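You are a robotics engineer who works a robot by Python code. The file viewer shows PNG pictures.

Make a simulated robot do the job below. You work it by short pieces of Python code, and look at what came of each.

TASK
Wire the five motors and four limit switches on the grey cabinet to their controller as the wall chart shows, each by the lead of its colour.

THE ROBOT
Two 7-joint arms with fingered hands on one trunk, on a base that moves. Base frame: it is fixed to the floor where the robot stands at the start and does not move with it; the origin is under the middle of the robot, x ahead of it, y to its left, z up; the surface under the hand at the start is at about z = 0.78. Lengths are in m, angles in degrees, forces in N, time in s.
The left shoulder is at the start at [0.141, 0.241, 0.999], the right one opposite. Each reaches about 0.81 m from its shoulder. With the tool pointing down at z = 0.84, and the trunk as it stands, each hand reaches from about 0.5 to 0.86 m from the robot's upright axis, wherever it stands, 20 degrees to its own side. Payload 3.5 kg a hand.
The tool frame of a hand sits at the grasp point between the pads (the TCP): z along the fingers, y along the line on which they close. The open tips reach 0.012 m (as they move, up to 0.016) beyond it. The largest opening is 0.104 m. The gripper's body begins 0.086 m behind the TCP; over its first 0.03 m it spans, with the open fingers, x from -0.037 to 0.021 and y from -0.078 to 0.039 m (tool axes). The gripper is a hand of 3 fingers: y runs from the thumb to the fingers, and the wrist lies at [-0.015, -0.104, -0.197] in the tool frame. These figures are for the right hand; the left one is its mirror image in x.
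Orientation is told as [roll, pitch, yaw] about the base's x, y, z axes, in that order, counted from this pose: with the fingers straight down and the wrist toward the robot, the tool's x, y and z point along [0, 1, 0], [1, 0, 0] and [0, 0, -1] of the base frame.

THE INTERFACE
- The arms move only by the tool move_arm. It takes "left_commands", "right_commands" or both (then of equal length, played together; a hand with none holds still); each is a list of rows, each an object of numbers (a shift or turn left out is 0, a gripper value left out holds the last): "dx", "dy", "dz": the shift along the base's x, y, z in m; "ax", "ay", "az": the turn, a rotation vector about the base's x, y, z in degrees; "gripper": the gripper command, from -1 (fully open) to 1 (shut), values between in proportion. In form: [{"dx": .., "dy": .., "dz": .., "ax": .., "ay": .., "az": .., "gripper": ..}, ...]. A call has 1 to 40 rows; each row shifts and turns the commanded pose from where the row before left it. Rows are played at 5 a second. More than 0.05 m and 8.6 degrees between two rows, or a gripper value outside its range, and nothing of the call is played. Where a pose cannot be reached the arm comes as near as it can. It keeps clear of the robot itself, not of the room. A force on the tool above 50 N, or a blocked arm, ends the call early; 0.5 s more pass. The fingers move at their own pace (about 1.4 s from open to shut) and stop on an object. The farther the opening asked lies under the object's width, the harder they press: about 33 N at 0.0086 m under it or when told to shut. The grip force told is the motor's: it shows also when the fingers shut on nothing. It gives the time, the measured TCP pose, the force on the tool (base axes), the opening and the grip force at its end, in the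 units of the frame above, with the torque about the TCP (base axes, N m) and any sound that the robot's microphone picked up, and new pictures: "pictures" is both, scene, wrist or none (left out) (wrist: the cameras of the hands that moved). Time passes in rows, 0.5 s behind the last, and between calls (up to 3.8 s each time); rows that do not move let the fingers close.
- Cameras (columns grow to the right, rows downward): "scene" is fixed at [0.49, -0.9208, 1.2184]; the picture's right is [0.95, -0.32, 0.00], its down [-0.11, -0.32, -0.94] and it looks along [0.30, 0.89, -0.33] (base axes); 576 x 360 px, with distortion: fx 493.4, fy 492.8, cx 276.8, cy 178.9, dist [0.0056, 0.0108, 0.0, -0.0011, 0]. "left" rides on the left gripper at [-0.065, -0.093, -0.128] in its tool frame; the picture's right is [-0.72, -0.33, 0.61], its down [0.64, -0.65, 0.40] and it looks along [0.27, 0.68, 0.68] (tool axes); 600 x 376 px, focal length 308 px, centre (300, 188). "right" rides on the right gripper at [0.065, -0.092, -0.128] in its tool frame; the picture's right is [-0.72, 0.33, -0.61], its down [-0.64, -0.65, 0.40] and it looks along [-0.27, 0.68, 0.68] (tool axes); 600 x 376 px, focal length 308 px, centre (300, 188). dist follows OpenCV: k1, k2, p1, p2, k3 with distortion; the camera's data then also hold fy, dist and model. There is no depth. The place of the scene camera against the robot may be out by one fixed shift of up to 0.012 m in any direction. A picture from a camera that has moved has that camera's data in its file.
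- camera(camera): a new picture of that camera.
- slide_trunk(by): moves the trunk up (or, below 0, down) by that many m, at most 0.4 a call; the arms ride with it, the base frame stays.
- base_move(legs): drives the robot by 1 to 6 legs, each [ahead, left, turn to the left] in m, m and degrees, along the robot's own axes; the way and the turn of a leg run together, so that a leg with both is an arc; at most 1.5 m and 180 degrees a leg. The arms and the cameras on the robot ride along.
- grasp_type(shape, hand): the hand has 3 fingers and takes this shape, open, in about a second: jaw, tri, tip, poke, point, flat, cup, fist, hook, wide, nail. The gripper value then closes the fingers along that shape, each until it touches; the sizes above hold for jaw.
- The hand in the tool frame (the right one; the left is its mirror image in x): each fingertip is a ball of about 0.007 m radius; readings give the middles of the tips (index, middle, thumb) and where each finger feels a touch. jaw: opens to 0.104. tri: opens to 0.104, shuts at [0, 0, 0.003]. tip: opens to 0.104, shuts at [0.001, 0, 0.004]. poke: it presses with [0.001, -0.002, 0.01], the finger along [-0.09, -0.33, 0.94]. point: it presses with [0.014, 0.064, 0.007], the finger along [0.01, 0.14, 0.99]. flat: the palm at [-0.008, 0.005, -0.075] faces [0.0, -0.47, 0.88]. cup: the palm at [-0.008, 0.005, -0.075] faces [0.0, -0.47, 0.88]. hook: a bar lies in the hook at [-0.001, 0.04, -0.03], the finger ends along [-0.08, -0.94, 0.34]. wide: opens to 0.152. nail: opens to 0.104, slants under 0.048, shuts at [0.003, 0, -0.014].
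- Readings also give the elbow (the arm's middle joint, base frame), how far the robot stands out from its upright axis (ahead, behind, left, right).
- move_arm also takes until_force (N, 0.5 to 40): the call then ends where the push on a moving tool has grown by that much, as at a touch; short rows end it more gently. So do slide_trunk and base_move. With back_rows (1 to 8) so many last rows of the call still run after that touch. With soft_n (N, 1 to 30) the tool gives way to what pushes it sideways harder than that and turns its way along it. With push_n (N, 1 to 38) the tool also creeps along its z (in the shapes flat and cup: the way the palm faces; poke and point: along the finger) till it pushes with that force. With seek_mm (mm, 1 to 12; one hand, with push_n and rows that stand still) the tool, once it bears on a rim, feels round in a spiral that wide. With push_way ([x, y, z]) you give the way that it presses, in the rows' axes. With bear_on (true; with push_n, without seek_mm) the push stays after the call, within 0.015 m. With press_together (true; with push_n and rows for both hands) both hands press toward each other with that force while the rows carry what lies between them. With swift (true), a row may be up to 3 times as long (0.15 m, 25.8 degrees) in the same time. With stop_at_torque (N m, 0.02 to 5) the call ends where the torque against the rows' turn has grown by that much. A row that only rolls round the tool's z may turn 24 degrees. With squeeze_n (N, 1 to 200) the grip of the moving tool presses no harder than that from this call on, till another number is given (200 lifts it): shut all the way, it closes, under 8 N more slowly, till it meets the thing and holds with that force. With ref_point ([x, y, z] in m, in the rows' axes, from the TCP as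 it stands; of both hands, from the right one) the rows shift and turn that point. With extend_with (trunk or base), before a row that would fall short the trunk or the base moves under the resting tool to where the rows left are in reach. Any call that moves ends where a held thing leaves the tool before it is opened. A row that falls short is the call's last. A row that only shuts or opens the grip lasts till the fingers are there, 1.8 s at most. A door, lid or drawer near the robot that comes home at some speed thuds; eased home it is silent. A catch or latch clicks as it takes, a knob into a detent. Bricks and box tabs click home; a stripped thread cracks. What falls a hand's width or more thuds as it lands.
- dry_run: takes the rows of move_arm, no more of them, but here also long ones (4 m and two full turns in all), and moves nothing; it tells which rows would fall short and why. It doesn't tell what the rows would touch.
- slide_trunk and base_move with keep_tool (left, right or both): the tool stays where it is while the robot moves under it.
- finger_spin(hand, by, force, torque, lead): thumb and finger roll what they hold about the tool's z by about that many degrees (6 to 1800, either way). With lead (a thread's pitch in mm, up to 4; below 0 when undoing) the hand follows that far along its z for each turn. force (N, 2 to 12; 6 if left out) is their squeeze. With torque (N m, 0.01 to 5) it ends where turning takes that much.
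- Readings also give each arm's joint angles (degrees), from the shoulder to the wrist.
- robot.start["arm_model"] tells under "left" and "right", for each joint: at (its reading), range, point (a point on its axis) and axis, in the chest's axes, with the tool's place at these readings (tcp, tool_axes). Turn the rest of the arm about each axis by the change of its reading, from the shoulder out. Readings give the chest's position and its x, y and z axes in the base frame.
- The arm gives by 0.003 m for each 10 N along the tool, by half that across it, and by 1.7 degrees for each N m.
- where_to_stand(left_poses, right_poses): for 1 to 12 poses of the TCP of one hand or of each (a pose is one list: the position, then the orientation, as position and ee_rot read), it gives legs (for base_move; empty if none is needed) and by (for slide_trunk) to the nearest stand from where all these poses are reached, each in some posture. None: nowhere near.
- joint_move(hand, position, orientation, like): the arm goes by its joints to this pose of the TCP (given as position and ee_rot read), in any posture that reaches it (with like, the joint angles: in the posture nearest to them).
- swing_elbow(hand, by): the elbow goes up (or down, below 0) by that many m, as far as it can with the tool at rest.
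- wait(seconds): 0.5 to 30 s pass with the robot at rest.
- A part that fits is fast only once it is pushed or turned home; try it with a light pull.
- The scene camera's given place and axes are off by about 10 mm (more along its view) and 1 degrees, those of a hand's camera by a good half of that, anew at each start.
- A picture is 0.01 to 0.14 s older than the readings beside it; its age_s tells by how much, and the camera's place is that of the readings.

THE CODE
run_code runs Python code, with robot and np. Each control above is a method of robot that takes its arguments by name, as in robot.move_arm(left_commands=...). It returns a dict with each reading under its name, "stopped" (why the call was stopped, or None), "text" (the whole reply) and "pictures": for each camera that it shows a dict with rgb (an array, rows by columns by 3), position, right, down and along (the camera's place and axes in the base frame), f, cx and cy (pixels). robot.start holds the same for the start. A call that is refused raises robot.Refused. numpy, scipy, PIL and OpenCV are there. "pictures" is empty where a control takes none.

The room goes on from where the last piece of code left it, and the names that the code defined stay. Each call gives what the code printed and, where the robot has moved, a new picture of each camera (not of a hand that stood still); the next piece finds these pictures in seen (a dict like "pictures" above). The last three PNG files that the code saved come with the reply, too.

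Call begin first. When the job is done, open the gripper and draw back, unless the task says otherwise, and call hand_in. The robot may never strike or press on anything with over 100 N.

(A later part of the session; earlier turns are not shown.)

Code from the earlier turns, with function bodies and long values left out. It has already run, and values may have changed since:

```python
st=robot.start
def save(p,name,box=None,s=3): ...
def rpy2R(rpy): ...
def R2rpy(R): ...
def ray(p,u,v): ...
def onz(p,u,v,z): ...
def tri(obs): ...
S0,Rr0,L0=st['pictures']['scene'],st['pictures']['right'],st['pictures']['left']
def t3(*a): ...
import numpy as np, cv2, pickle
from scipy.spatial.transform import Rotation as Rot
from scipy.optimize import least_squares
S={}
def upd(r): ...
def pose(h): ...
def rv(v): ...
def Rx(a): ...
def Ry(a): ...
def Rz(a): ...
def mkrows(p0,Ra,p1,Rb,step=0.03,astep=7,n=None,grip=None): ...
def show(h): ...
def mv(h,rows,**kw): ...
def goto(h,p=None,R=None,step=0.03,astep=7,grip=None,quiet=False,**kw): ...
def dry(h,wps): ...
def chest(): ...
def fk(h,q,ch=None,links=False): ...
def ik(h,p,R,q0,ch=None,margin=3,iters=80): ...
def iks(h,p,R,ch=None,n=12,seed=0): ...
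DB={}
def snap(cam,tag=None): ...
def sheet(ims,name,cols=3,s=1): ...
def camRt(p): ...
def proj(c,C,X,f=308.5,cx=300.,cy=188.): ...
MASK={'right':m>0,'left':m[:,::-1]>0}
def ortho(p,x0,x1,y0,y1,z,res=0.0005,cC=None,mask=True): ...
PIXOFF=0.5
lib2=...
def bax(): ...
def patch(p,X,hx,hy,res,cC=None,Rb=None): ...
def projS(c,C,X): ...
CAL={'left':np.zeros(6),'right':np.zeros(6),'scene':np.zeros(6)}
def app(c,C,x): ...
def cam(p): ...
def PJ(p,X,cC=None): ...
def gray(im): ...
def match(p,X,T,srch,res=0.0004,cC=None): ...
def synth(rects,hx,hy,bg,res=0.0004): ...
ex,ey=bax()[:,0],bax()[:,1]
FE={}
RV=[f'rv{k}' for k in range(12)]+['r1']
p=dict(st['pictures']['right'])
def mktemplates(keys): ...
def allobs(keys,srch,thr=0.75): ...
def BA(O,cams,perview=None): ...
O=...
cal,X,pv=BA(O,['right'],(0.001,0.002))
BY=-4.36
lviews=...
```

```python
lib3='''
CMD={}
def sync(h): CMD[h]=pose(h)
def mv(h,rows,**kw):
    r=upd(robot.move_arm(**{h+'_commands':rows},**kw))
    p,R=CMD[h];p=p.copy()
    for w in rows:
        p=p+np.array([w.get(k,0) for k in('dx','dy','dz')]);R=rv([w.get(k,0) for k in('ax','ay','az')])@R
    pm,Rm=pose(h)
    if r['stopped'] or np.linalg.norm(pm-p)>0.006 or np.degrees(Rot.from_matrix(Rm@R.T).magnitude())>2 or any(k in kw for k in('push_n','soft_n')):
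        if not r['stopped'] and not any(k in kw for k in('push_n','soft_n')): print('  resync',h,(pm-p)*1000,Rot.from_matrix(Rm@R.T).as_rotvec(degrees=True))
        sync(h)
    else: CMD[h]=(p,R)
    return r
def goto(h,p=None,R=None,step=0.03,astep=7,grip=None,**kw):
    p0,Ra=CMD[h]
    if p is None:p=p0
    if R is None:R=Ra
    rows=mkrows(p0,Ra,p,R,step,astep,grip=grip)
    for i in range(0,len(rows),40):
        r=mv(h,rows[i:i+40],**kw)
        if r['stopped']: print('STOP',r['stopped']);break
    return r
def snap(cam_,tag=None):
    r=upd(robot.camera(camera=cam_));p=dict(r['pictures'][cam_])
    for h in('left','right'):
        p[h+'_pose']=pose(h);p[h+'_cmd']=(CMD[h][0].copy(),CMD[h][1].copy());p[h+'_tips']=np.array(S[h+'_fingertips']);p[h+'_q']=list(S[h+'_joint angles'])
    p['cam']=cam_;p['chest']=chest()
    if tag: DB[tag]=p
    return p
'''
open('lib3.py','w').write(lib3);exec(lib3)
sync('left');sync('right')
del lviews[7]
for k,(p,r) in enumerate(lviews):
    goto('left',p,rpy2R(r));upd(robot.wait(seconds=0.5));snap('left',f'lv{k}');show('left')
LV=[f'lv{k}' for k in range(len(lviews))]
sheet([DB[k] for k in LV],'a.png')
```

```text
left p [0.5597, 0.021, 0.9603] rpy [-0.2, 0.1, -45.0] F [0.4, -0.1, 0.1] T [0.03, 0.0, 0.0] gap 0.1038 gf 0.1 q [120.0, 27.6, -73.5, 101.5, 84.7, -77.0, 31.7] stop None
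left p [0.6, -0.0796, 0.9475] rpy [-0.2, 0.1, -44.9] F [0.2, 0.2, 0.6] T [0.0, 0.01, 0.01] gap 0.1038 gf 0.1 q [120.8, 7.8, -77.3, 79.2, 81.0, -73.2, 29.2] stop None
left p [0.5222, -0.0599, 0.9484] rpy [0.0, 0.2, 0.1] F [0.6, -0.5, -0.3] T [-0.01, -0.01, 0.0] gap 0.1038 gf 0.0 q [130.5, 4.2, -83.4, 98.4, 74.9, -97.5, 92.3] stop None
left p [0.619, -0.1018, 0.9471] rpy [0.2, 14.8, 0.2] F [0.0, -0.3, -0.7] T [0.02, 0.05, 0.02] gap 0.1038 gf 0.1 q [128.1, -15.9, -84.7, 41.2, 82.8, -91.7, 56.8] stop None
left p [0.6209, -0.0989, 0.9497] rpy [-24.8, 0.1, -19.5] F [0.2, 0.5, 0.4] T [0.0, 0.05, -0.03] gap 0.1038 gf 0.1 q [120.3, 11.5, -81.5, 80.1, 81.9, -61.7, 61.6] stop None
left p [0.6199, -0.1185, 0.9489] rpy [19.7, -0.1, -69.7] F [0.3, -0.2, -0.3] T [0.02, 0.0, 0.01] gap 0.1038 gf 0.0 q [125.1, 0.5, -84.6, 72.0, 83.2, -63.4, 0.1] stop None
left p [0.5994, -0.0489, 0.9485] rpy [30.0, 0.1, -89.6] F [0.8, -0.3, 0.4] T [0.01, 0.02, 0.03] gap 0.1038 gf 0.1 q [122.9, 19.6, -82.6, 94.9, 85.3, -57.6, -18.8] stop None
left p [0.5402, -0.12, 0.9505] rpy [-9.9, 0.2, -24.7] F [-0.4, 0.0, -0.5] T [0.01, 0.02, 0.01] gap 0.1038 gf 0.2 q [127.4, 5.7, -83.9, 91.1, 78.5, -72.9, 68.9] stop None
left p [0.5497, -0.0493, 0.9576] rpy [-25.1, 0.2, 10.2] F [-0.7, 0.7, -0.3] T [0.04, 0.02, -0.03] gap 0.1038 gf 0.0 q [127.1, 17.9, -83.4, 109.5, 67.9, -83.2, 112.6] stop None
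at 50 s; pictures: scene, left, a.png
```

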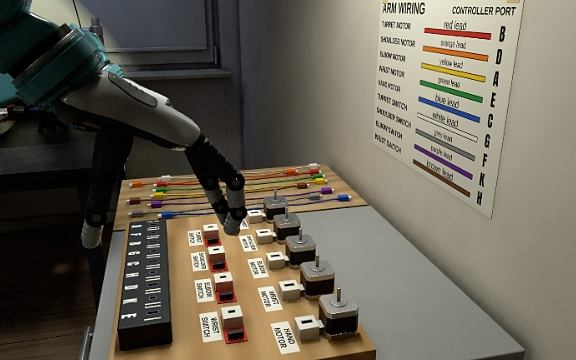

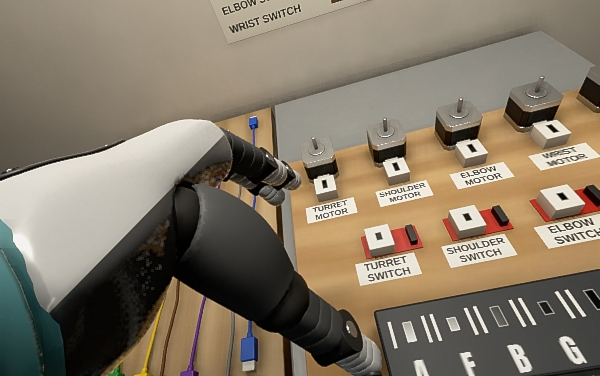

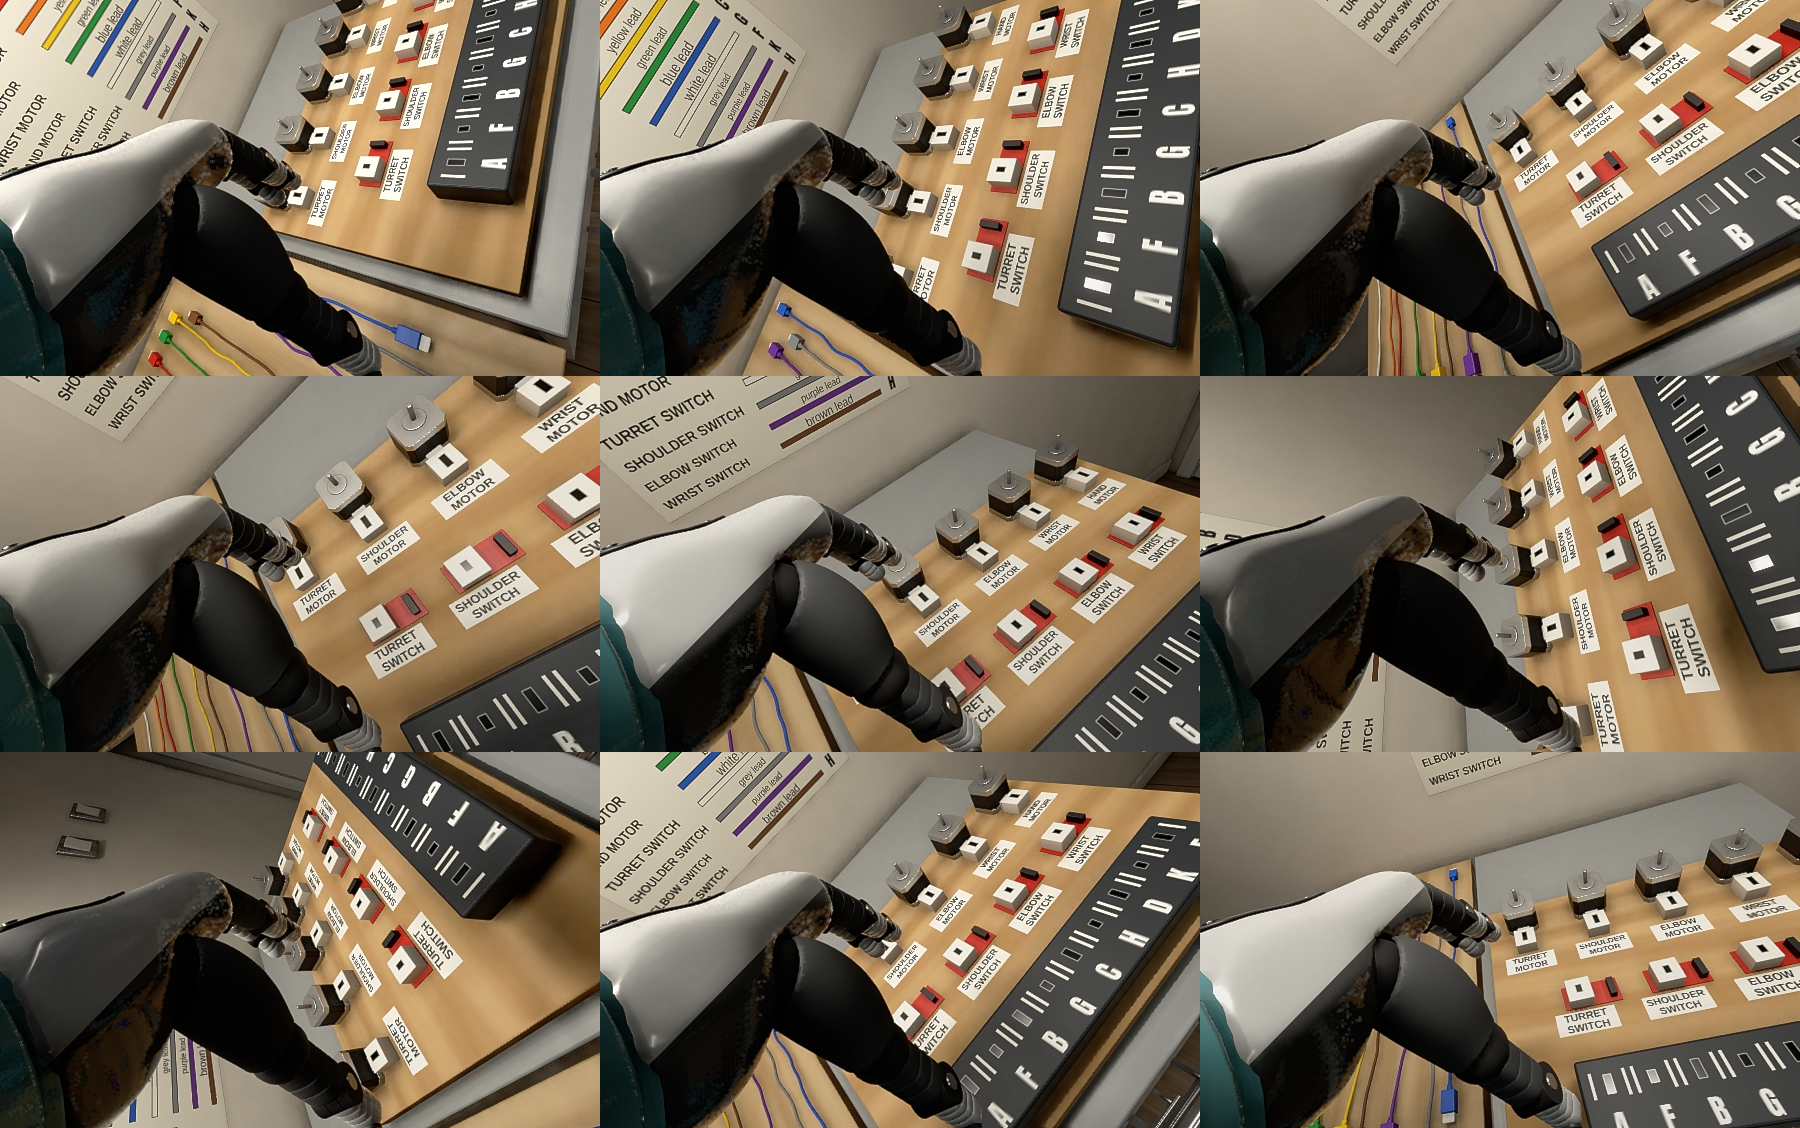

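```python
FE['le8']['X']=FE['le7']['X']-0.034*ey+np.array([0.002,0,0])
FE['le8']['X'][2]=0.8363
mktemplates(RV)
for it in range(2):
    O=allobs(RV,0.004)+allobs(LV,0.011 if it==0 else 0.004)
    cal,X,pv=BA(O,['right','left'],(0.0005,0.001));CAL.update(cal)
    for n in X:FE[n]['X']=X[n]
for k in LV+RV: DB[k]['cC']=app(*app(*camRt(DB[k]),CAL[DB[k]['cam']]),pv[k])
# mount in tool frame
MOUNT={}
for h,keys in(('left',LV),('right',RV[:-1])):
    ts=[];Rs=[]
    for k in keys:
        c,C=DB[k]['cC'];tp,tR=DB[k][h+'_pose'];ts.append(tR.T@(c-tp));Rs.append(tR.T@C)
    MOUNT[h]=(np.mean(ts,0),Rot.from_matrix(Rs).mean().as_matrix());print(h,MOUNT[h][0],np.std(ts,0))
def toolfromcam(h,cC):
    c,C=cC;R=C@MOUNT[h][1].T;return c-R@MOUNT[h][0],R
for k in LV:
    p,R=toolfromcam('left',DB[k]['cC']);pc,Rc=DB[k]['left_cmd'];pm,Rm=DB[k]['left_pose']
    print(k,'true-cmd',((p-pc)*1000).round(1),Rot.from_matrix(R@Rc.T).as_rotvec(degrees=True).round(2),'true-read',((p-pm)*1000).round(1),'pv',(pv[k][:3]*1000).round(1))
for n in X:
    if n[:2] in('sm','ss','dl'):print(n,X[n])
def locate(p,srch=0.004,minn=6,thr=0.75,verbose=False,prior=(0.002,0.004)):
    base=app(*camRt(p),CAL[p['cam']]);cC=base
    for it in range(2):
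        ob=[]
        for n,f in FE.items():
            if 'T' not in f:continue
            r=match(p,f['X'],f['T'],srch if it==0 else 0.0025,cC=cC)
            if r and r[1]>thr:ob.append((f['X'],r[0]))
        if len(ob)<minn:
            if verbose:print('few',len(ob))
            return None
        Xs=np.array([o[0] for o in ob]);U=np.array([o[1] for o in ob])
        s=least_squares(lambda x:np.r_[((PJ(p,Xs,app(*base,x))-U)/0.1).ravel(),x[:3]/prior[0],x[3:]/prior[1]],np.zeros(6),loss='cauchy',f_scale=3 if it else 10,x_scale=0.001)
        cC=app(*base,s.x)
    e=np.linalg.norm(PJ(p,Xs,cC)-U,axis=1)
    if verbose:print('locate',p['cam'],len(ob),'med err',np.median(e).round(3),(s.x[:3]*1000).round(1),np.degrees(s.x[3:]).round(2))
    p['cC']=cC;p['lx']=s.x;return cC
p=dict(S0);p['cam']='scene';DB['s0']=p
# manual initial for scene
Xs=np.array([FE[n]['X'] for n in('sm0','sm2','sm4','ss0','ss3')]+[FE['dl7']['X']-0.017*ey]);U=np.array([(763,637),(826,768),(922,965),(631,681),(694,934),(459,941)])/3
s=least_squares(lambda x:np.r_[(PJ(p,Xs,app(*camRt(p),x))-U).ravel()/0.4,x[:3]/0.012,x[3:]/0.02],np.zeros(6));CAL['scene']=s.x;print(s.x,s.fun)
locate(p,thr=0.6,verbose=True,prior=(0.01,0.02))
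```

```text
obs 386 rms px 0.048 med 0.027
right [0.0333 1.8203 2.815 ] [0.4905 0.7449 0.2633]
left [-6.0186 -2.8126 -6.6983] [0.0546 0.0671 0.2154]
obs 401 rms px 0.042 med 0.023
right [0.048  1.8172 2.7876] [0.4923 0.7485 0.2617]
left [-6.0029 -2.8644 -6.7421] [0.0474 0.0592 0.2114]
left [-0.0639 -0.0932 -0.1373] [0.0003 0.0004 0.0006]
right [ 0.0627 -0.0911 -0.1255] [0.0008 0.0007 0.0007]
lv0 true-cmd [-0.2  1.3 -0.4] [-0.07  0.22  0.05] true-read [ 0.1  0.3 -0.7] pv [ 1.  -0.2 -0.6]
lv1 true-cmd [ 0.1  0.4 -1.6] [-0.08  0.25  0.1 ] true-read [ 0.1 -0.   0.9] pv [0.6 0.4 0.4]
lv2 true-cmd [ 1.9  0.2 -1.2] [-0.02  0.19  0.1 ] true-read [-0.3  0.1  0.4] pv [0.  0.  0.8]
lv3 true-cmd [-0.9 -2.2 -2.6] [ 0.22 -0.17  0.12] true-read [ 0.1 -0.4  0.3] pv [ 0.  -0.3 -0.7]
lv4 true-cmd [ 0.4  1.1 -0.2] [0.16 0.05 0.43] true-read [-0.5  0.   0.1] pv [-0.1 -0.8  1. ]
lv5 true-cmd [ 0.3  1.3 -1.1] [-0.2   0.21  0.31] true-read [ 0.4 -0.2 -0. ] pv [-0.7  0.4 -0.8]
lv6 true-cmd [-0.2  1.6 -1.8] [ 0.04 -0.14  0.39] true-read [ 0.4  0.5 -0.3] pv [-0.1 -0.2  0.2]
lv7 true-cmd [ 0.4  0.2 -0.3] [0.13 0.14 0.38] true-read [ 0.2  0.2 -0.8] pv [-0.2  0.3  0.6]
lv8 true-cmd [ 0.6  0.4 -1.8] [-0.18  0.17  0.11] true-read [ 0.9 -0.3  0.6] pv [-0.3  0.3 -1. ]
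dl0 [ 0.5284 -0.1138  0.8367]
dl1 [ 0.5257 -0.1477  0.8366]
dl2 [ 0.5231 -0.1815  0.8366]
dl3 [ 0.5205 -0.2154  0.8366]
dl4 [ 0.5179 -0.2492  0.8366]
dl5 [ 0.5153 -0.2831  0.8366]
dl6 [ 0.5126 -0.317   0.8366]
dl7 [ 0.5101 -0.3508  0.8366]
sm0 [ 0.7221 -0.0677  0.821 ]
sm1 [ 0.7152 -0.1573  0.821 ]
sm2 [ 0.7083 -0.2469  0.821 ]
sm3 [ 0.7014 -0.3365  0.821 ]
sm4 [ 0.6944 -0.4261  0.8211]
ss0 [ 0.6291 -0.1056  0.821 ]
ss1 [ 0.6222 -0.1952  0.8209]
ss2 [ 0.6153 -0.2848  0.8209]
ss3 [ 0.6084 -0.3745  0.8209]
[ 0.0105  0.0122  0.0079 -0.0028 -0.0172  0.0064] [-0.1845  0.1352 -0.3209 -0.8351 -0.7033 -0.008  -0.0211  0.1149  1.5428  1.4615 -0.3566 -0.8606  0.8773  1.0178  0.6552 -0.1383 -0.8585  0.3202]
locate scene 35 med err 0.071 [ 0.1  1.3 -0.8] [ 0.11 -0.06 -0.26]
at 50 s; pictures: none, as the robot has not moved
```

```python
CAL['scene']=np.r_[camRt(p)[1].T@(p['cC'][0]-camRt(p)[0]),Rot.from_matrix(camRt(p)[1].T@p['cC'][1]).as_rotvec()]
def camof(p):
    if 'cC' in p: return p['cC']
    a=app(*camRt(p),CAL[p['cam']])
    if p['cam']=='scene' or p['cam']+'_pose' not in p: return a
    tp,tR=p[p['cam']+'_pose'];b=(tp+tR@MOUNT[p['cam']][0],tR@MOUNT[p['cam']][1])
    return (a[0]+b[0])/2, a[1]@Rot.from_rotvec(0.3*Rot.from_matrix(a[1].T@b[1]).as_rotvec()).as_matrix()
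cam=camof
pv_=[([0.55,0.10,0.95],[0,0,0]),([0.54,0.14,0.85],[0,0,0]),([0.56,0.18,0.86],[20,0,-60]),([0.55,0.23,0.86],[-25,0,10]),([0.56,0.30,0.86],[0,10,0]),([0.66,0.22,0.88],[0,10,-10]),([0.80,0.16,0.88],[0,-15,0]),([0.80,0.28,0.88],[0,-15,0])]
print(dry('left',[(p,rpy2R(r)) for p,r in pv_]))
```

```text
every row is in reach
left fingertips at the last pose, as now bent (base frame): [[0.857, 0.274, 0.894], [0.859, 0.291, 0.893], [0.744, 0.28, 0.864]]
at 50 s; pictures: scene
```

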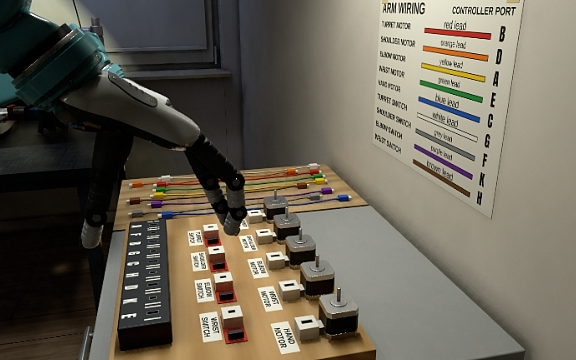

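```python
for k,(p,r) in enumerate(pv_):
    goto('left',p,rpy2R(r));upd(robot.wait(seconds=0.5));snap('left',f'pv{k}');show('left')
PV=[f'pv{k}' for k in range(len(pv_))]
sheet([DB[k] for k in PV],'a.png')
sheet([ortho(DB[k],0.46,0.66,0.02,0.32,0.795,0.0004,cC=cam(DB[k]))[0] for k in PV[1:5]],'b.png',cols=2)
```

```text
left p [0.5507, 0.1015, 0.9493] rpy [0.1, 0.0, 0.4] F [0.0, -0.7, -0.4] T [0.0, 0.03, -0.02] gap 0.1038 gf 0.1 q [132.8, 34.0, -87.6, 115.2, 77.3, -90.3, 81.2] stop None
left p [0.5405, 0.1398, 0.8488] rpy [0.1, 0.0, 0.4] F [0.2, 0.5, -0.9] T [0.0, -0.01, 0.01] gap 0.1038 gf 0.1 q [123.8, 43.2, -95.3, 126.7, 63.7, -83.9, 86.1] stop None
left p [0.561, 0.1804, 0.8594] rpy [19.8, -0.4, -59.9] F [0.3, 1.3, -0.1] T [0.02, 0.03, 0.02] gap 0.1038 gf 0.0 q [126.5, 58.7, -99.8, 123.6, 76.5, -53.3, 5.6] stop None
left p [0.5493, 0.2306, 0.858] rpy [-25.0, 0.0, 10.3] F [-0.3, -0.2, -1.0] T [0.0, 0.02, 0.0] gap 0.1038 gf 0.0 q [117.4, 73.8, -92.2, 129.9, 65.9, -58.9, 82.6] stop None
left p [0.5601, 0.3004, 0.8577] rpy [-0.1, 9.8, 0.4] F [-0.5, 0.8, -0.2] T [0.01, -0.03, 0.03] gap 0.1038 gf 0.1 q [127.5, 65.6, -97.9, 113.8, 79.5, -76.7, 50.0] stop None
left p [0.6607, 0.2233, 0.8784] rpy [0.2, 10.0, -9.7] F [-0.9, -0.1, -0.4] T [-0.02, 0.03, 0.01] gap 0.1038 gf 0.0 q [123.4, 41.9, -93.9, 86.1, 84.0, -73.8, 36.0] stop None
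left p [0.8014, 0.1616, 0.878] rpy [0.0, -15.0, 0.0] F [-0.2, -0.5, -0.6] T [0.03, -0.01, 0.01] gap 0.1038 gf 0.0 q [118.9, 24.9, -98.0, 67.6, 58.2, -53.7, 56.3] stop None
left p [0.801, 0.2801, 0.8773] rpy [0.0, -15.0, 0.0] F [-0.7, 0.6, 0.1] T [0.0, 0.03, 0.0] gap 0.1038 gf 0.1 q [117.9, 38.6, -96.4, 68.2, 64.8, -47.6, 41.6] stop None
at 67 s; pictures: scene, left, a.png, b.png
```

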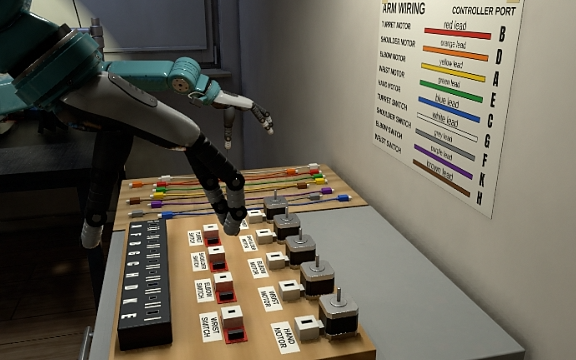

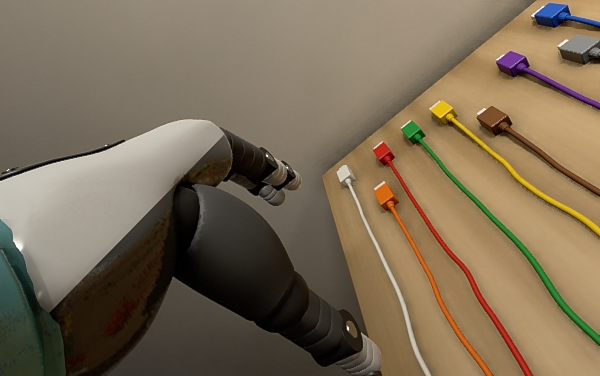

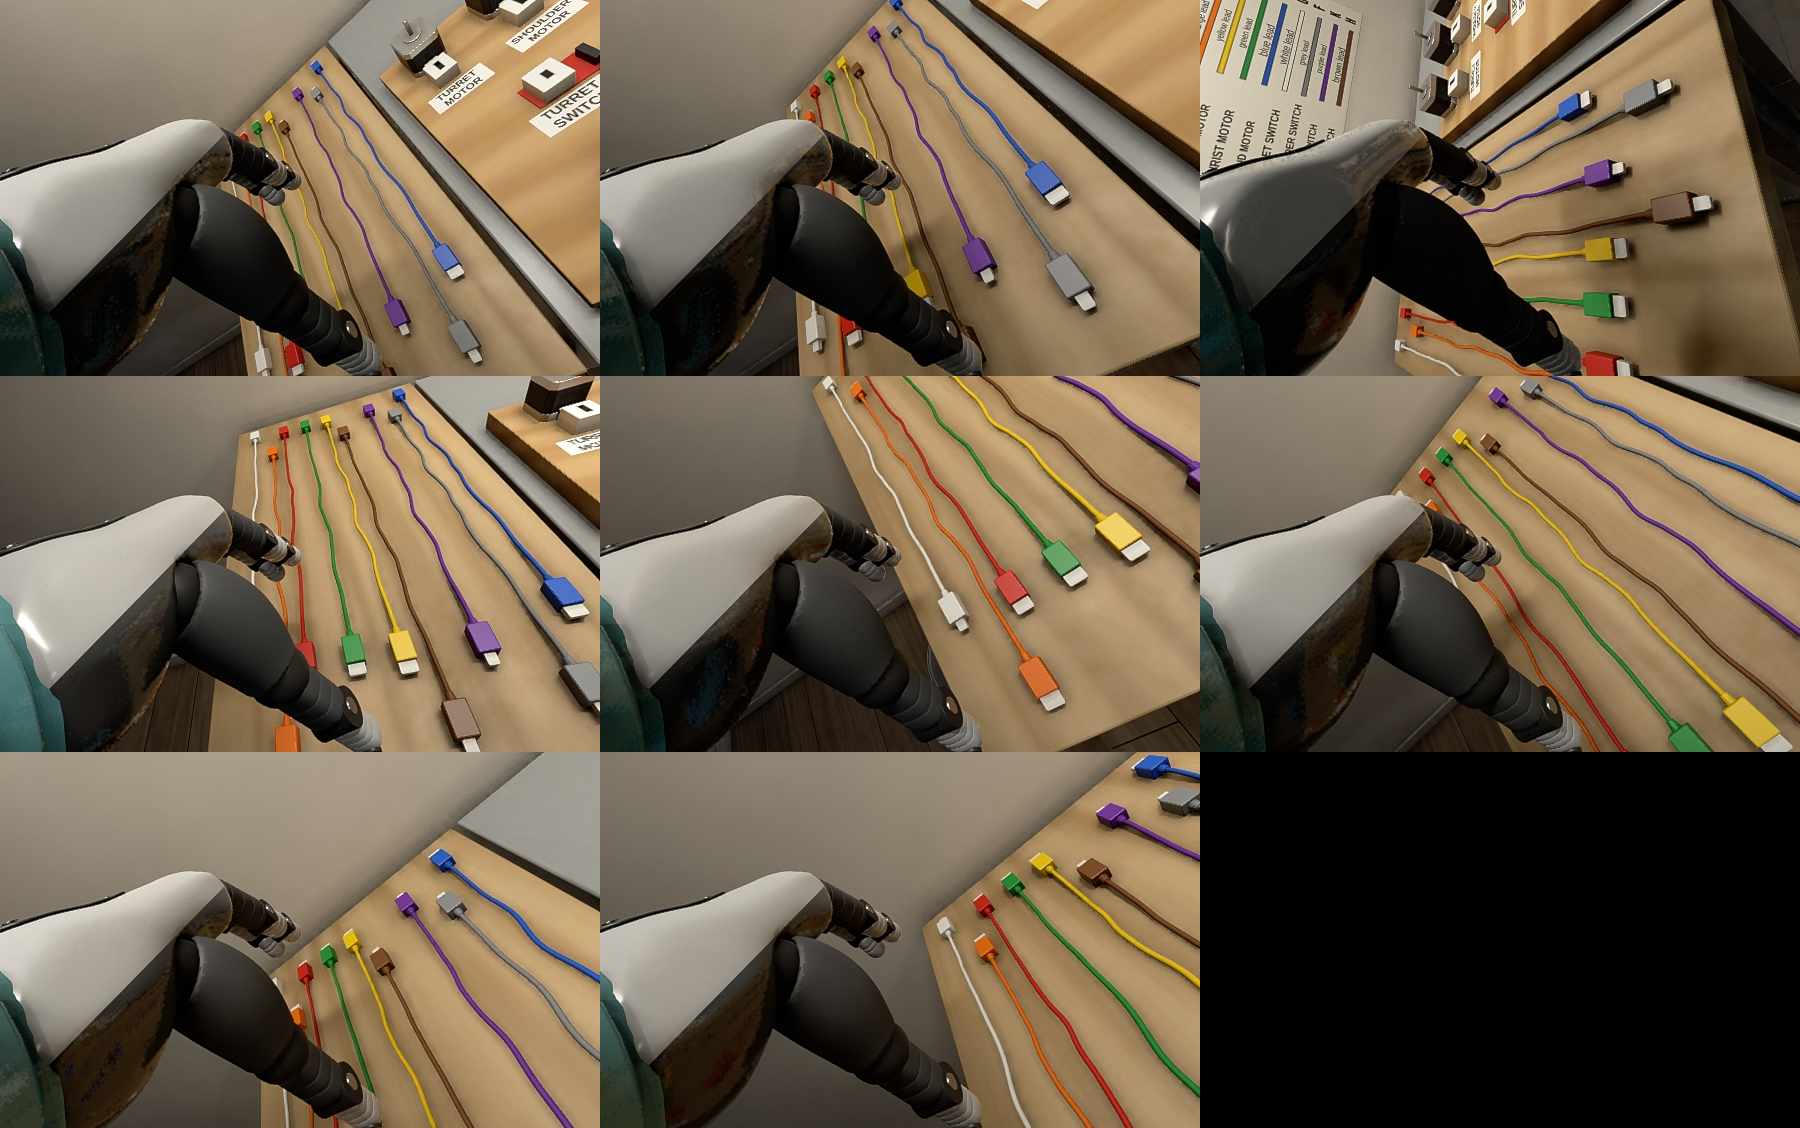

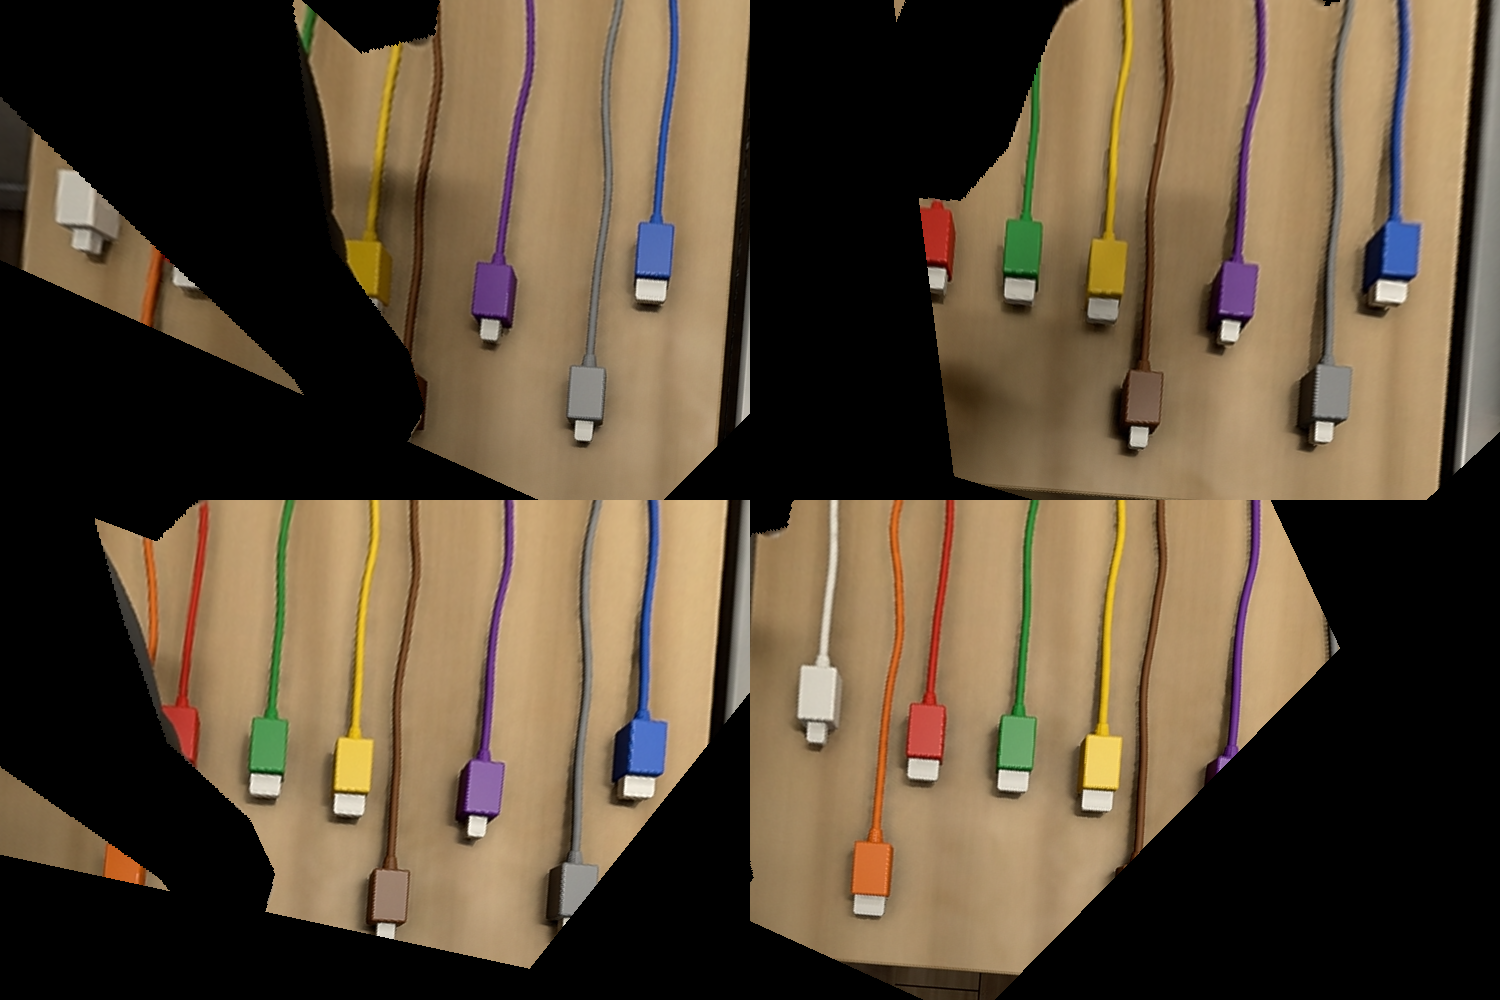

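```python
def vcam(p,X,half=0.03,n=400,up=(0,0,1),cC=None):
    # virtual camera from the same centre looking at X
    c,C=cC if cC is not None else cam(p);X=np.asarray(X,float)
    a=X-c;d=np.linalg.norm(a);a/=d;r=np.cross(a,up)
    if np.linalg.norm(r)<0.2:r=np.cross(a,[1,0,0])
    r/=np.linalg.norm(r);dn=np.cross(a,r);f=n/2/(half/d)
    g=(np.arange(n)+0.5-n/2)/f
    P=c+(a+g[None,:,None]*r+g[:,None,None]*dn)*d
    uv=PJ(p,P,(c,C)).astype(np.float32)-PIXOFF
    im=cv2.remap(p['rgb'],uv[...,0],uv[...,1],cv2.INTER_CUBIC)
    V=np.array([r,dn,a]).T
    return im,(lambda Y:proj(c,V,Y,f,n/2,n/2)[0]),(c,V,f,n)
def o2(col,row,z=0.795): return np.array([0.66-row*0.0004,0.32-col*0.0004,z])
ims=[]
for X in (o2(654,255),o2(490,295)):
    for k in ('pv1','pv2','pv3'): ims.append(vcam(DB[k],X,0.025,550)[0])
for k in ('pv2','pv3','pv4'): ims.append(vcam(DB[k],o2(352,272),0.025,550)[0])
sheet(ims,'a.png')
```

```text
at 67 s; pictures: a.png
```

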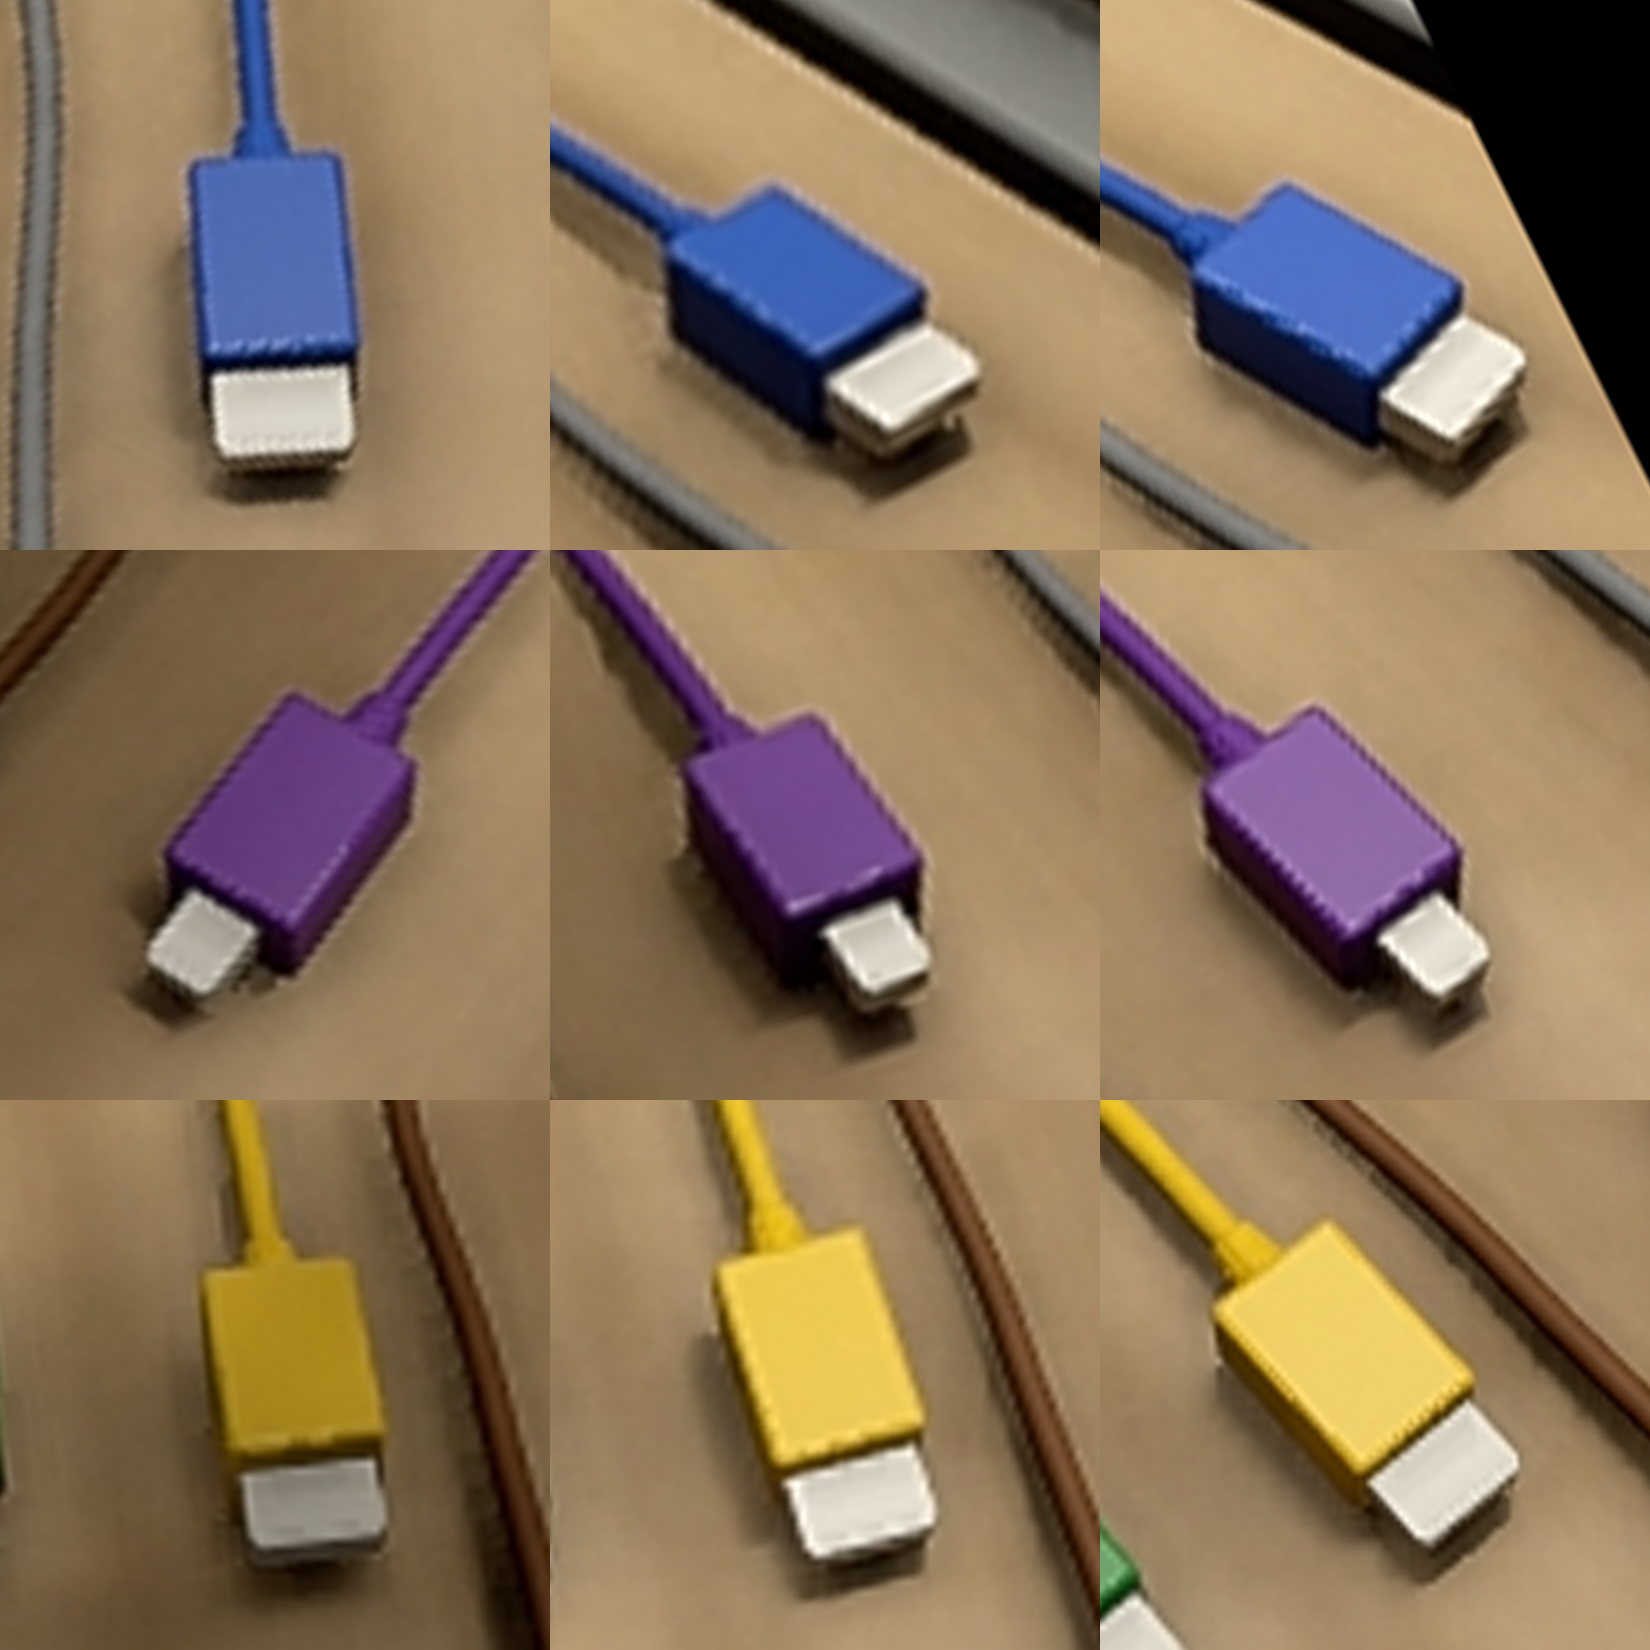

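```python
lib4='''
from scipy.ndimage import map_coordinates
# plug frame: x toward tongue, y width, z thickness; origin body centre
DIM=dict(L=0.022,W=0.015,T=0.010,Lt=0.009,Wm=0.0125,Ws=0.0075,Tt=0.0045)
MOTORS=['red','orange','yellow','green','blue']
def boxes(col,D=None):
    D=D or DIM;wt=D['Wm'] if col in MOTORS else D['Ws']
    return [(np.array([-D['L']/2,-D['W']/2,-D['T']/2]),np.array([D['L']/2,D['W']/2,D['T']/2])),(np.array([D['L']/2,-wt/2,-D['Tt']/2]),np.array([D['L']/2+D['Lt'],wt/2,D['Tt']/2]))]
def hitbox(o,P,lo,hi):
    d=P-o
    with np.errstate(divide='ignore',invalid='ignore'):
        t1=(lo+1e-4-o)/d;t2=(hi-1e-4-o)/d
    tn=np.minimum(t1,t2).max(1);tf=np.maximum(t1,t2).min(1)
    return (tn<tf)&(tn<1-1e-3)
def edgepts(col,c_local,D=None,ds=0.0012):
    B=boxes(col,D);out=[]
    for bi,(lo,hi) in enumerate(B):
        for ax in range(3):
            o1,o2_=[a for a in range(3) if a!=ax]
            for s1 in(0,1):
                for s2 in(0,1):
                    v1=(c_local[o1]>hi[o1]) if s1 else (c_local[o1]<lo[o1]);v2=(c_local[o2_]>hi[o2_]) if s2 else (c_local[o2_]<lo[o2_])
                    if not(v1 or v2):continue
                    ln=hi[ax]-lo[ax];n=max(2,int((ln-0.002)/ds))
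                    for t in np.linspace(0.0012/ln,1-(0.0022 if bi==1 and ax==0 else 0.0012)/ln,n):
                        f=np.zeros(3);f[ax]=t;f[o1]=s1;f[o2_]=s2
                        out.append((bi,ax,f,not(v1 and v2)))
    bi=np.array([o[0] for o in out]);ax=np.array([o[1] for o in out]);F=np.array([o[2] for o in out]);sil=np.array([o[3] for o in out])
    P=ptsof(col,bi,F,D);keep=np.ones(len(P),bool)
    for lo,hi in B:keep&=~hitbox(c_local,P,lo,hi)
    keep&=~((bi==0)&(F[:,0]==0)&(ax==1)&(abs(P[:,1])<0.003)&sil)
    return bi[keep],ax[keep],F[keep],sil[keep]
def ptsof(col,bi,F,D=None):
    B=boxes(col,D);lo=np.array([b[0] for b in B])[bi];hi=np.array([b[1] for b in B])[bi]
    return lo+F*(hi-lo)
def imgf(p):
    if 'lab' not in p:
        lab=cv2.cvtColor(p['rgb'].astype(np.float32)/255,cv2.COLOR_RGB2LAB);lab[...,0]*=0.8;p['lab']=lab
    return p['lab']
def findedges(p,col,t,R,rng,D=None,cC=None,occ=None):
    cC=cC if cC is not None else cam(p)
    bi,ax,F,sil=edgepts(col,R.T@(cC[0]-t),D);P=ptsof(col,bi,F,D)@R.T+t
    uv=PJ(p,P,cC);tg=PJ(p,P+1e-4*R.T[ax],cC)-uv;ln=np.linalg.norm(tg,axis=1);tg/=ln[:,None];nr=np.stack([-tg[:,1],tg[:,0]],1)
    s=np.arange(-rng-0.5,rng+0.51,0.25);lab=imgf(p);prof=0
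    for a in(-0.8,0,0.8):
        Q=uv[:,None]+s[None,:,None]*nr[:,None]+a*tg[:,None]-PIXOFF
        prof=prof+cv2.remap(lab,Q[...,0].astype(np.float32),Q[...,1].astype(np.float32),cv2.INTER_CUBIC)/3
    g=np.linalg.norm(prof[:,4:]-prof[:,:-4],axis=2);s=s[2:-2]
    k=(g*np.exp(-0.5*(s/rng)**2)).argmax(1);ok=(k>0)&(k<len(s)-1);k=np.clip(k,1,len(s)-2);i=np.arange(len(k))
    den=g[i,k-1]-2*g[i,k]+g[i,k+1];off=s[k]+0.25*np.clip(0.5*(g[i,k-1]-g[i,k+1])/np.where(abs(den)<1e-6,-1,den),-1,1)
    H,W=lab.shape[:2];ok&=(g[i,k]>3)&(uv[:,0]>3)&(uv[:,0]<W-3)&(uv[:,1]>3)&(uv[:,1]<H-3)&(ln>0.25*ln.max())
    if occ is not None: ok&=~occ(p,P,uv,cC)
    w=np.clip(g[i,k]/15,0.2,1)*np.where(sil,1,0.5)*np.where(bi==1,0.7,1)
    return bi[ok],F[ok],(uv+off[:,None]*nr)[ok],nr[ok],w[ok]
def occ_open(p,P,uv,cC):
    if p['cam'] not in MASK:return np.zeros(len(P),bool)
    return MASK[p['cam']][np.clip(uv[:,1].astype(int),0,375),np.clip(uv[:,0].astype(int),0,599)]
def fitplug(ps,col,t,R,flat=False,rngs=(4,3,2,1.5,1.5),occ=occ_open,prior=(0.005,0.2),verbose=False):
    t0,R0_=t.copy(),R.copy()
    for rng in rngs:
        E=[findedges(p,col,t,R,rng,occ=occ) for p in ps];cs=[cam(p) for p in ps]
        def mk(x):
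            if flat: return t+np.r_[x[:2],0],Rot.from_rotvec([0,0,x[2]]).as_matrix()@R
            return t+x[:3],Rot.from_rotvec(x[3:]).as_matrix()@R
        def res(x):
            tt,RR=mk(x)
            r=[((PJ(p,ptsof(col,bi,F)@RR.T+tt,cC)-U)*N).sum(1)*w/0.4 for p,cC,(bi,F,U,N,w) in zip(ps,cs,E) if len(bi)]
            return np.concatenate(r+[(tt-t0)/prior[0],Rot.from_matrix(RR@R0_.T).as_rotvec()/prior[1]])
        s=least_squares(res,np.zeros(3 if flat else 6),loss='cauchy',f_scale=rng/1.5,x_scale=[.001,.001,.05] if flat else [.001]*3+[.05]*3)
        t,R=mk(s.x)
    if verbose:print(col,'n',[len(e[0]) for e in E],'med',np.median(abs(s.fun[:-6])).round(2))
    return t,R
def drawplug(p,col,t,R,half=0.025,n=400,extra=None):
    im,pj,(c,V,f,n)=vcam(p,t+R[:,0]*0.004,half,n);im=np.ascontiguousarray(im)
    bi,ax,F,sil=edgepts(col,R.T@(c-t),ds=0.0008)
    for u in pj(ptsof(col,bi,F)@R.T+t):cv2.circle(im,(int(u[0]),int(u[1])),1,(0,255,255),-1)
    if extra is not None:
        for u in pj(np.array(extra)):cv2.circle(im,(int(u[0]),int(u[1])),3,(255,0,255),-1)
    return im
def vis(p,X,m=8):
    uv,d=(projS if p['cam']=='scene' else proj)(*cam(p),X);H,W=p['rgb'].shape[:2]
    return d>0 and m<uv[0]<W-m and m<uv[1]<H-m and not(p['cam'] in MASK and MASK[p['cam']][int(uv[1]),int(uv[0])])
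'''
open('lib4.py','w').write(lib4);exec(lib4)
near0=dict(blue=o2(655,250),grey=o2(586,393),purple=o2(487,291),brown=o2(389,397),yellow=o2(352,265),green=o2(268,246),red=o2(177,233),orange=o2(123,370),white=o2(68,197))
PL={}
for col,X in near0.items():
    t=X.copy();t[2]=0.790;R=Rz(177);ps=[DB[k] for k in PV+['l1'] if vis(DB[k],t)]
    t,R=fitplug(ps,col,t,R,verbose=True,rngs=(5,4,3,2,1.5,1.5));PL[col,'n']=(t,R,ps)
    print(col,t,Rot.from_matrix(R).as_euler('xyz',degrees=True).round(1))
sheet([drawplug(p,col,*PL[col,'n'][:2]) for col in('blue','purple','yellow','white') for p in PL[col,'n'][2][:4]],'a.png',cols=4)
```

```text
blue n [112, 96, 118, 77, 120] med 0.64
blue [0.5625 0.058  0.7877] [ -0.3  -1.2 175.1]
grey n [85, 75, 103, 57] med 0.63
grey [0.5042 0.0855 0.7874] [ -3.5  -2.3 174.1]
purple n [101, 114, 107, 81, 117] med 0.63
purple [0.5462 0.1242 0.7875] [ -1.5  -1.2 174. ]
brown n [75, 80, 72] med 0.66
brown [0.5032 0.1624 0.7849] [ -7.5   5.  175.2]
yellow n [68, 64, 103, 111, 64, 116] med 0.64
yellow [0.5559 0.1782 0.7855] [  0.1  -4.2 175.4]
green n [90, 119, 97, 119] med 0.55
green [0.5653 0.2126 0.7839] [ -0.    4.2 175. ]
red n [54, 116, 90] med 0.49
red [0.5701 0.2503 0.7834] [ -1.2   1.5 175.1]
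orange n [97] med 0.48
orange [0.5139 0.2726 0.7838] [ -4.8   8.1 173.8]
white n [86, 92, 112] med 0.4
white [0.585  0.2946 0.7858] [ -0.3   0.3 175.8]
at 67 s; pictures: a.png
```

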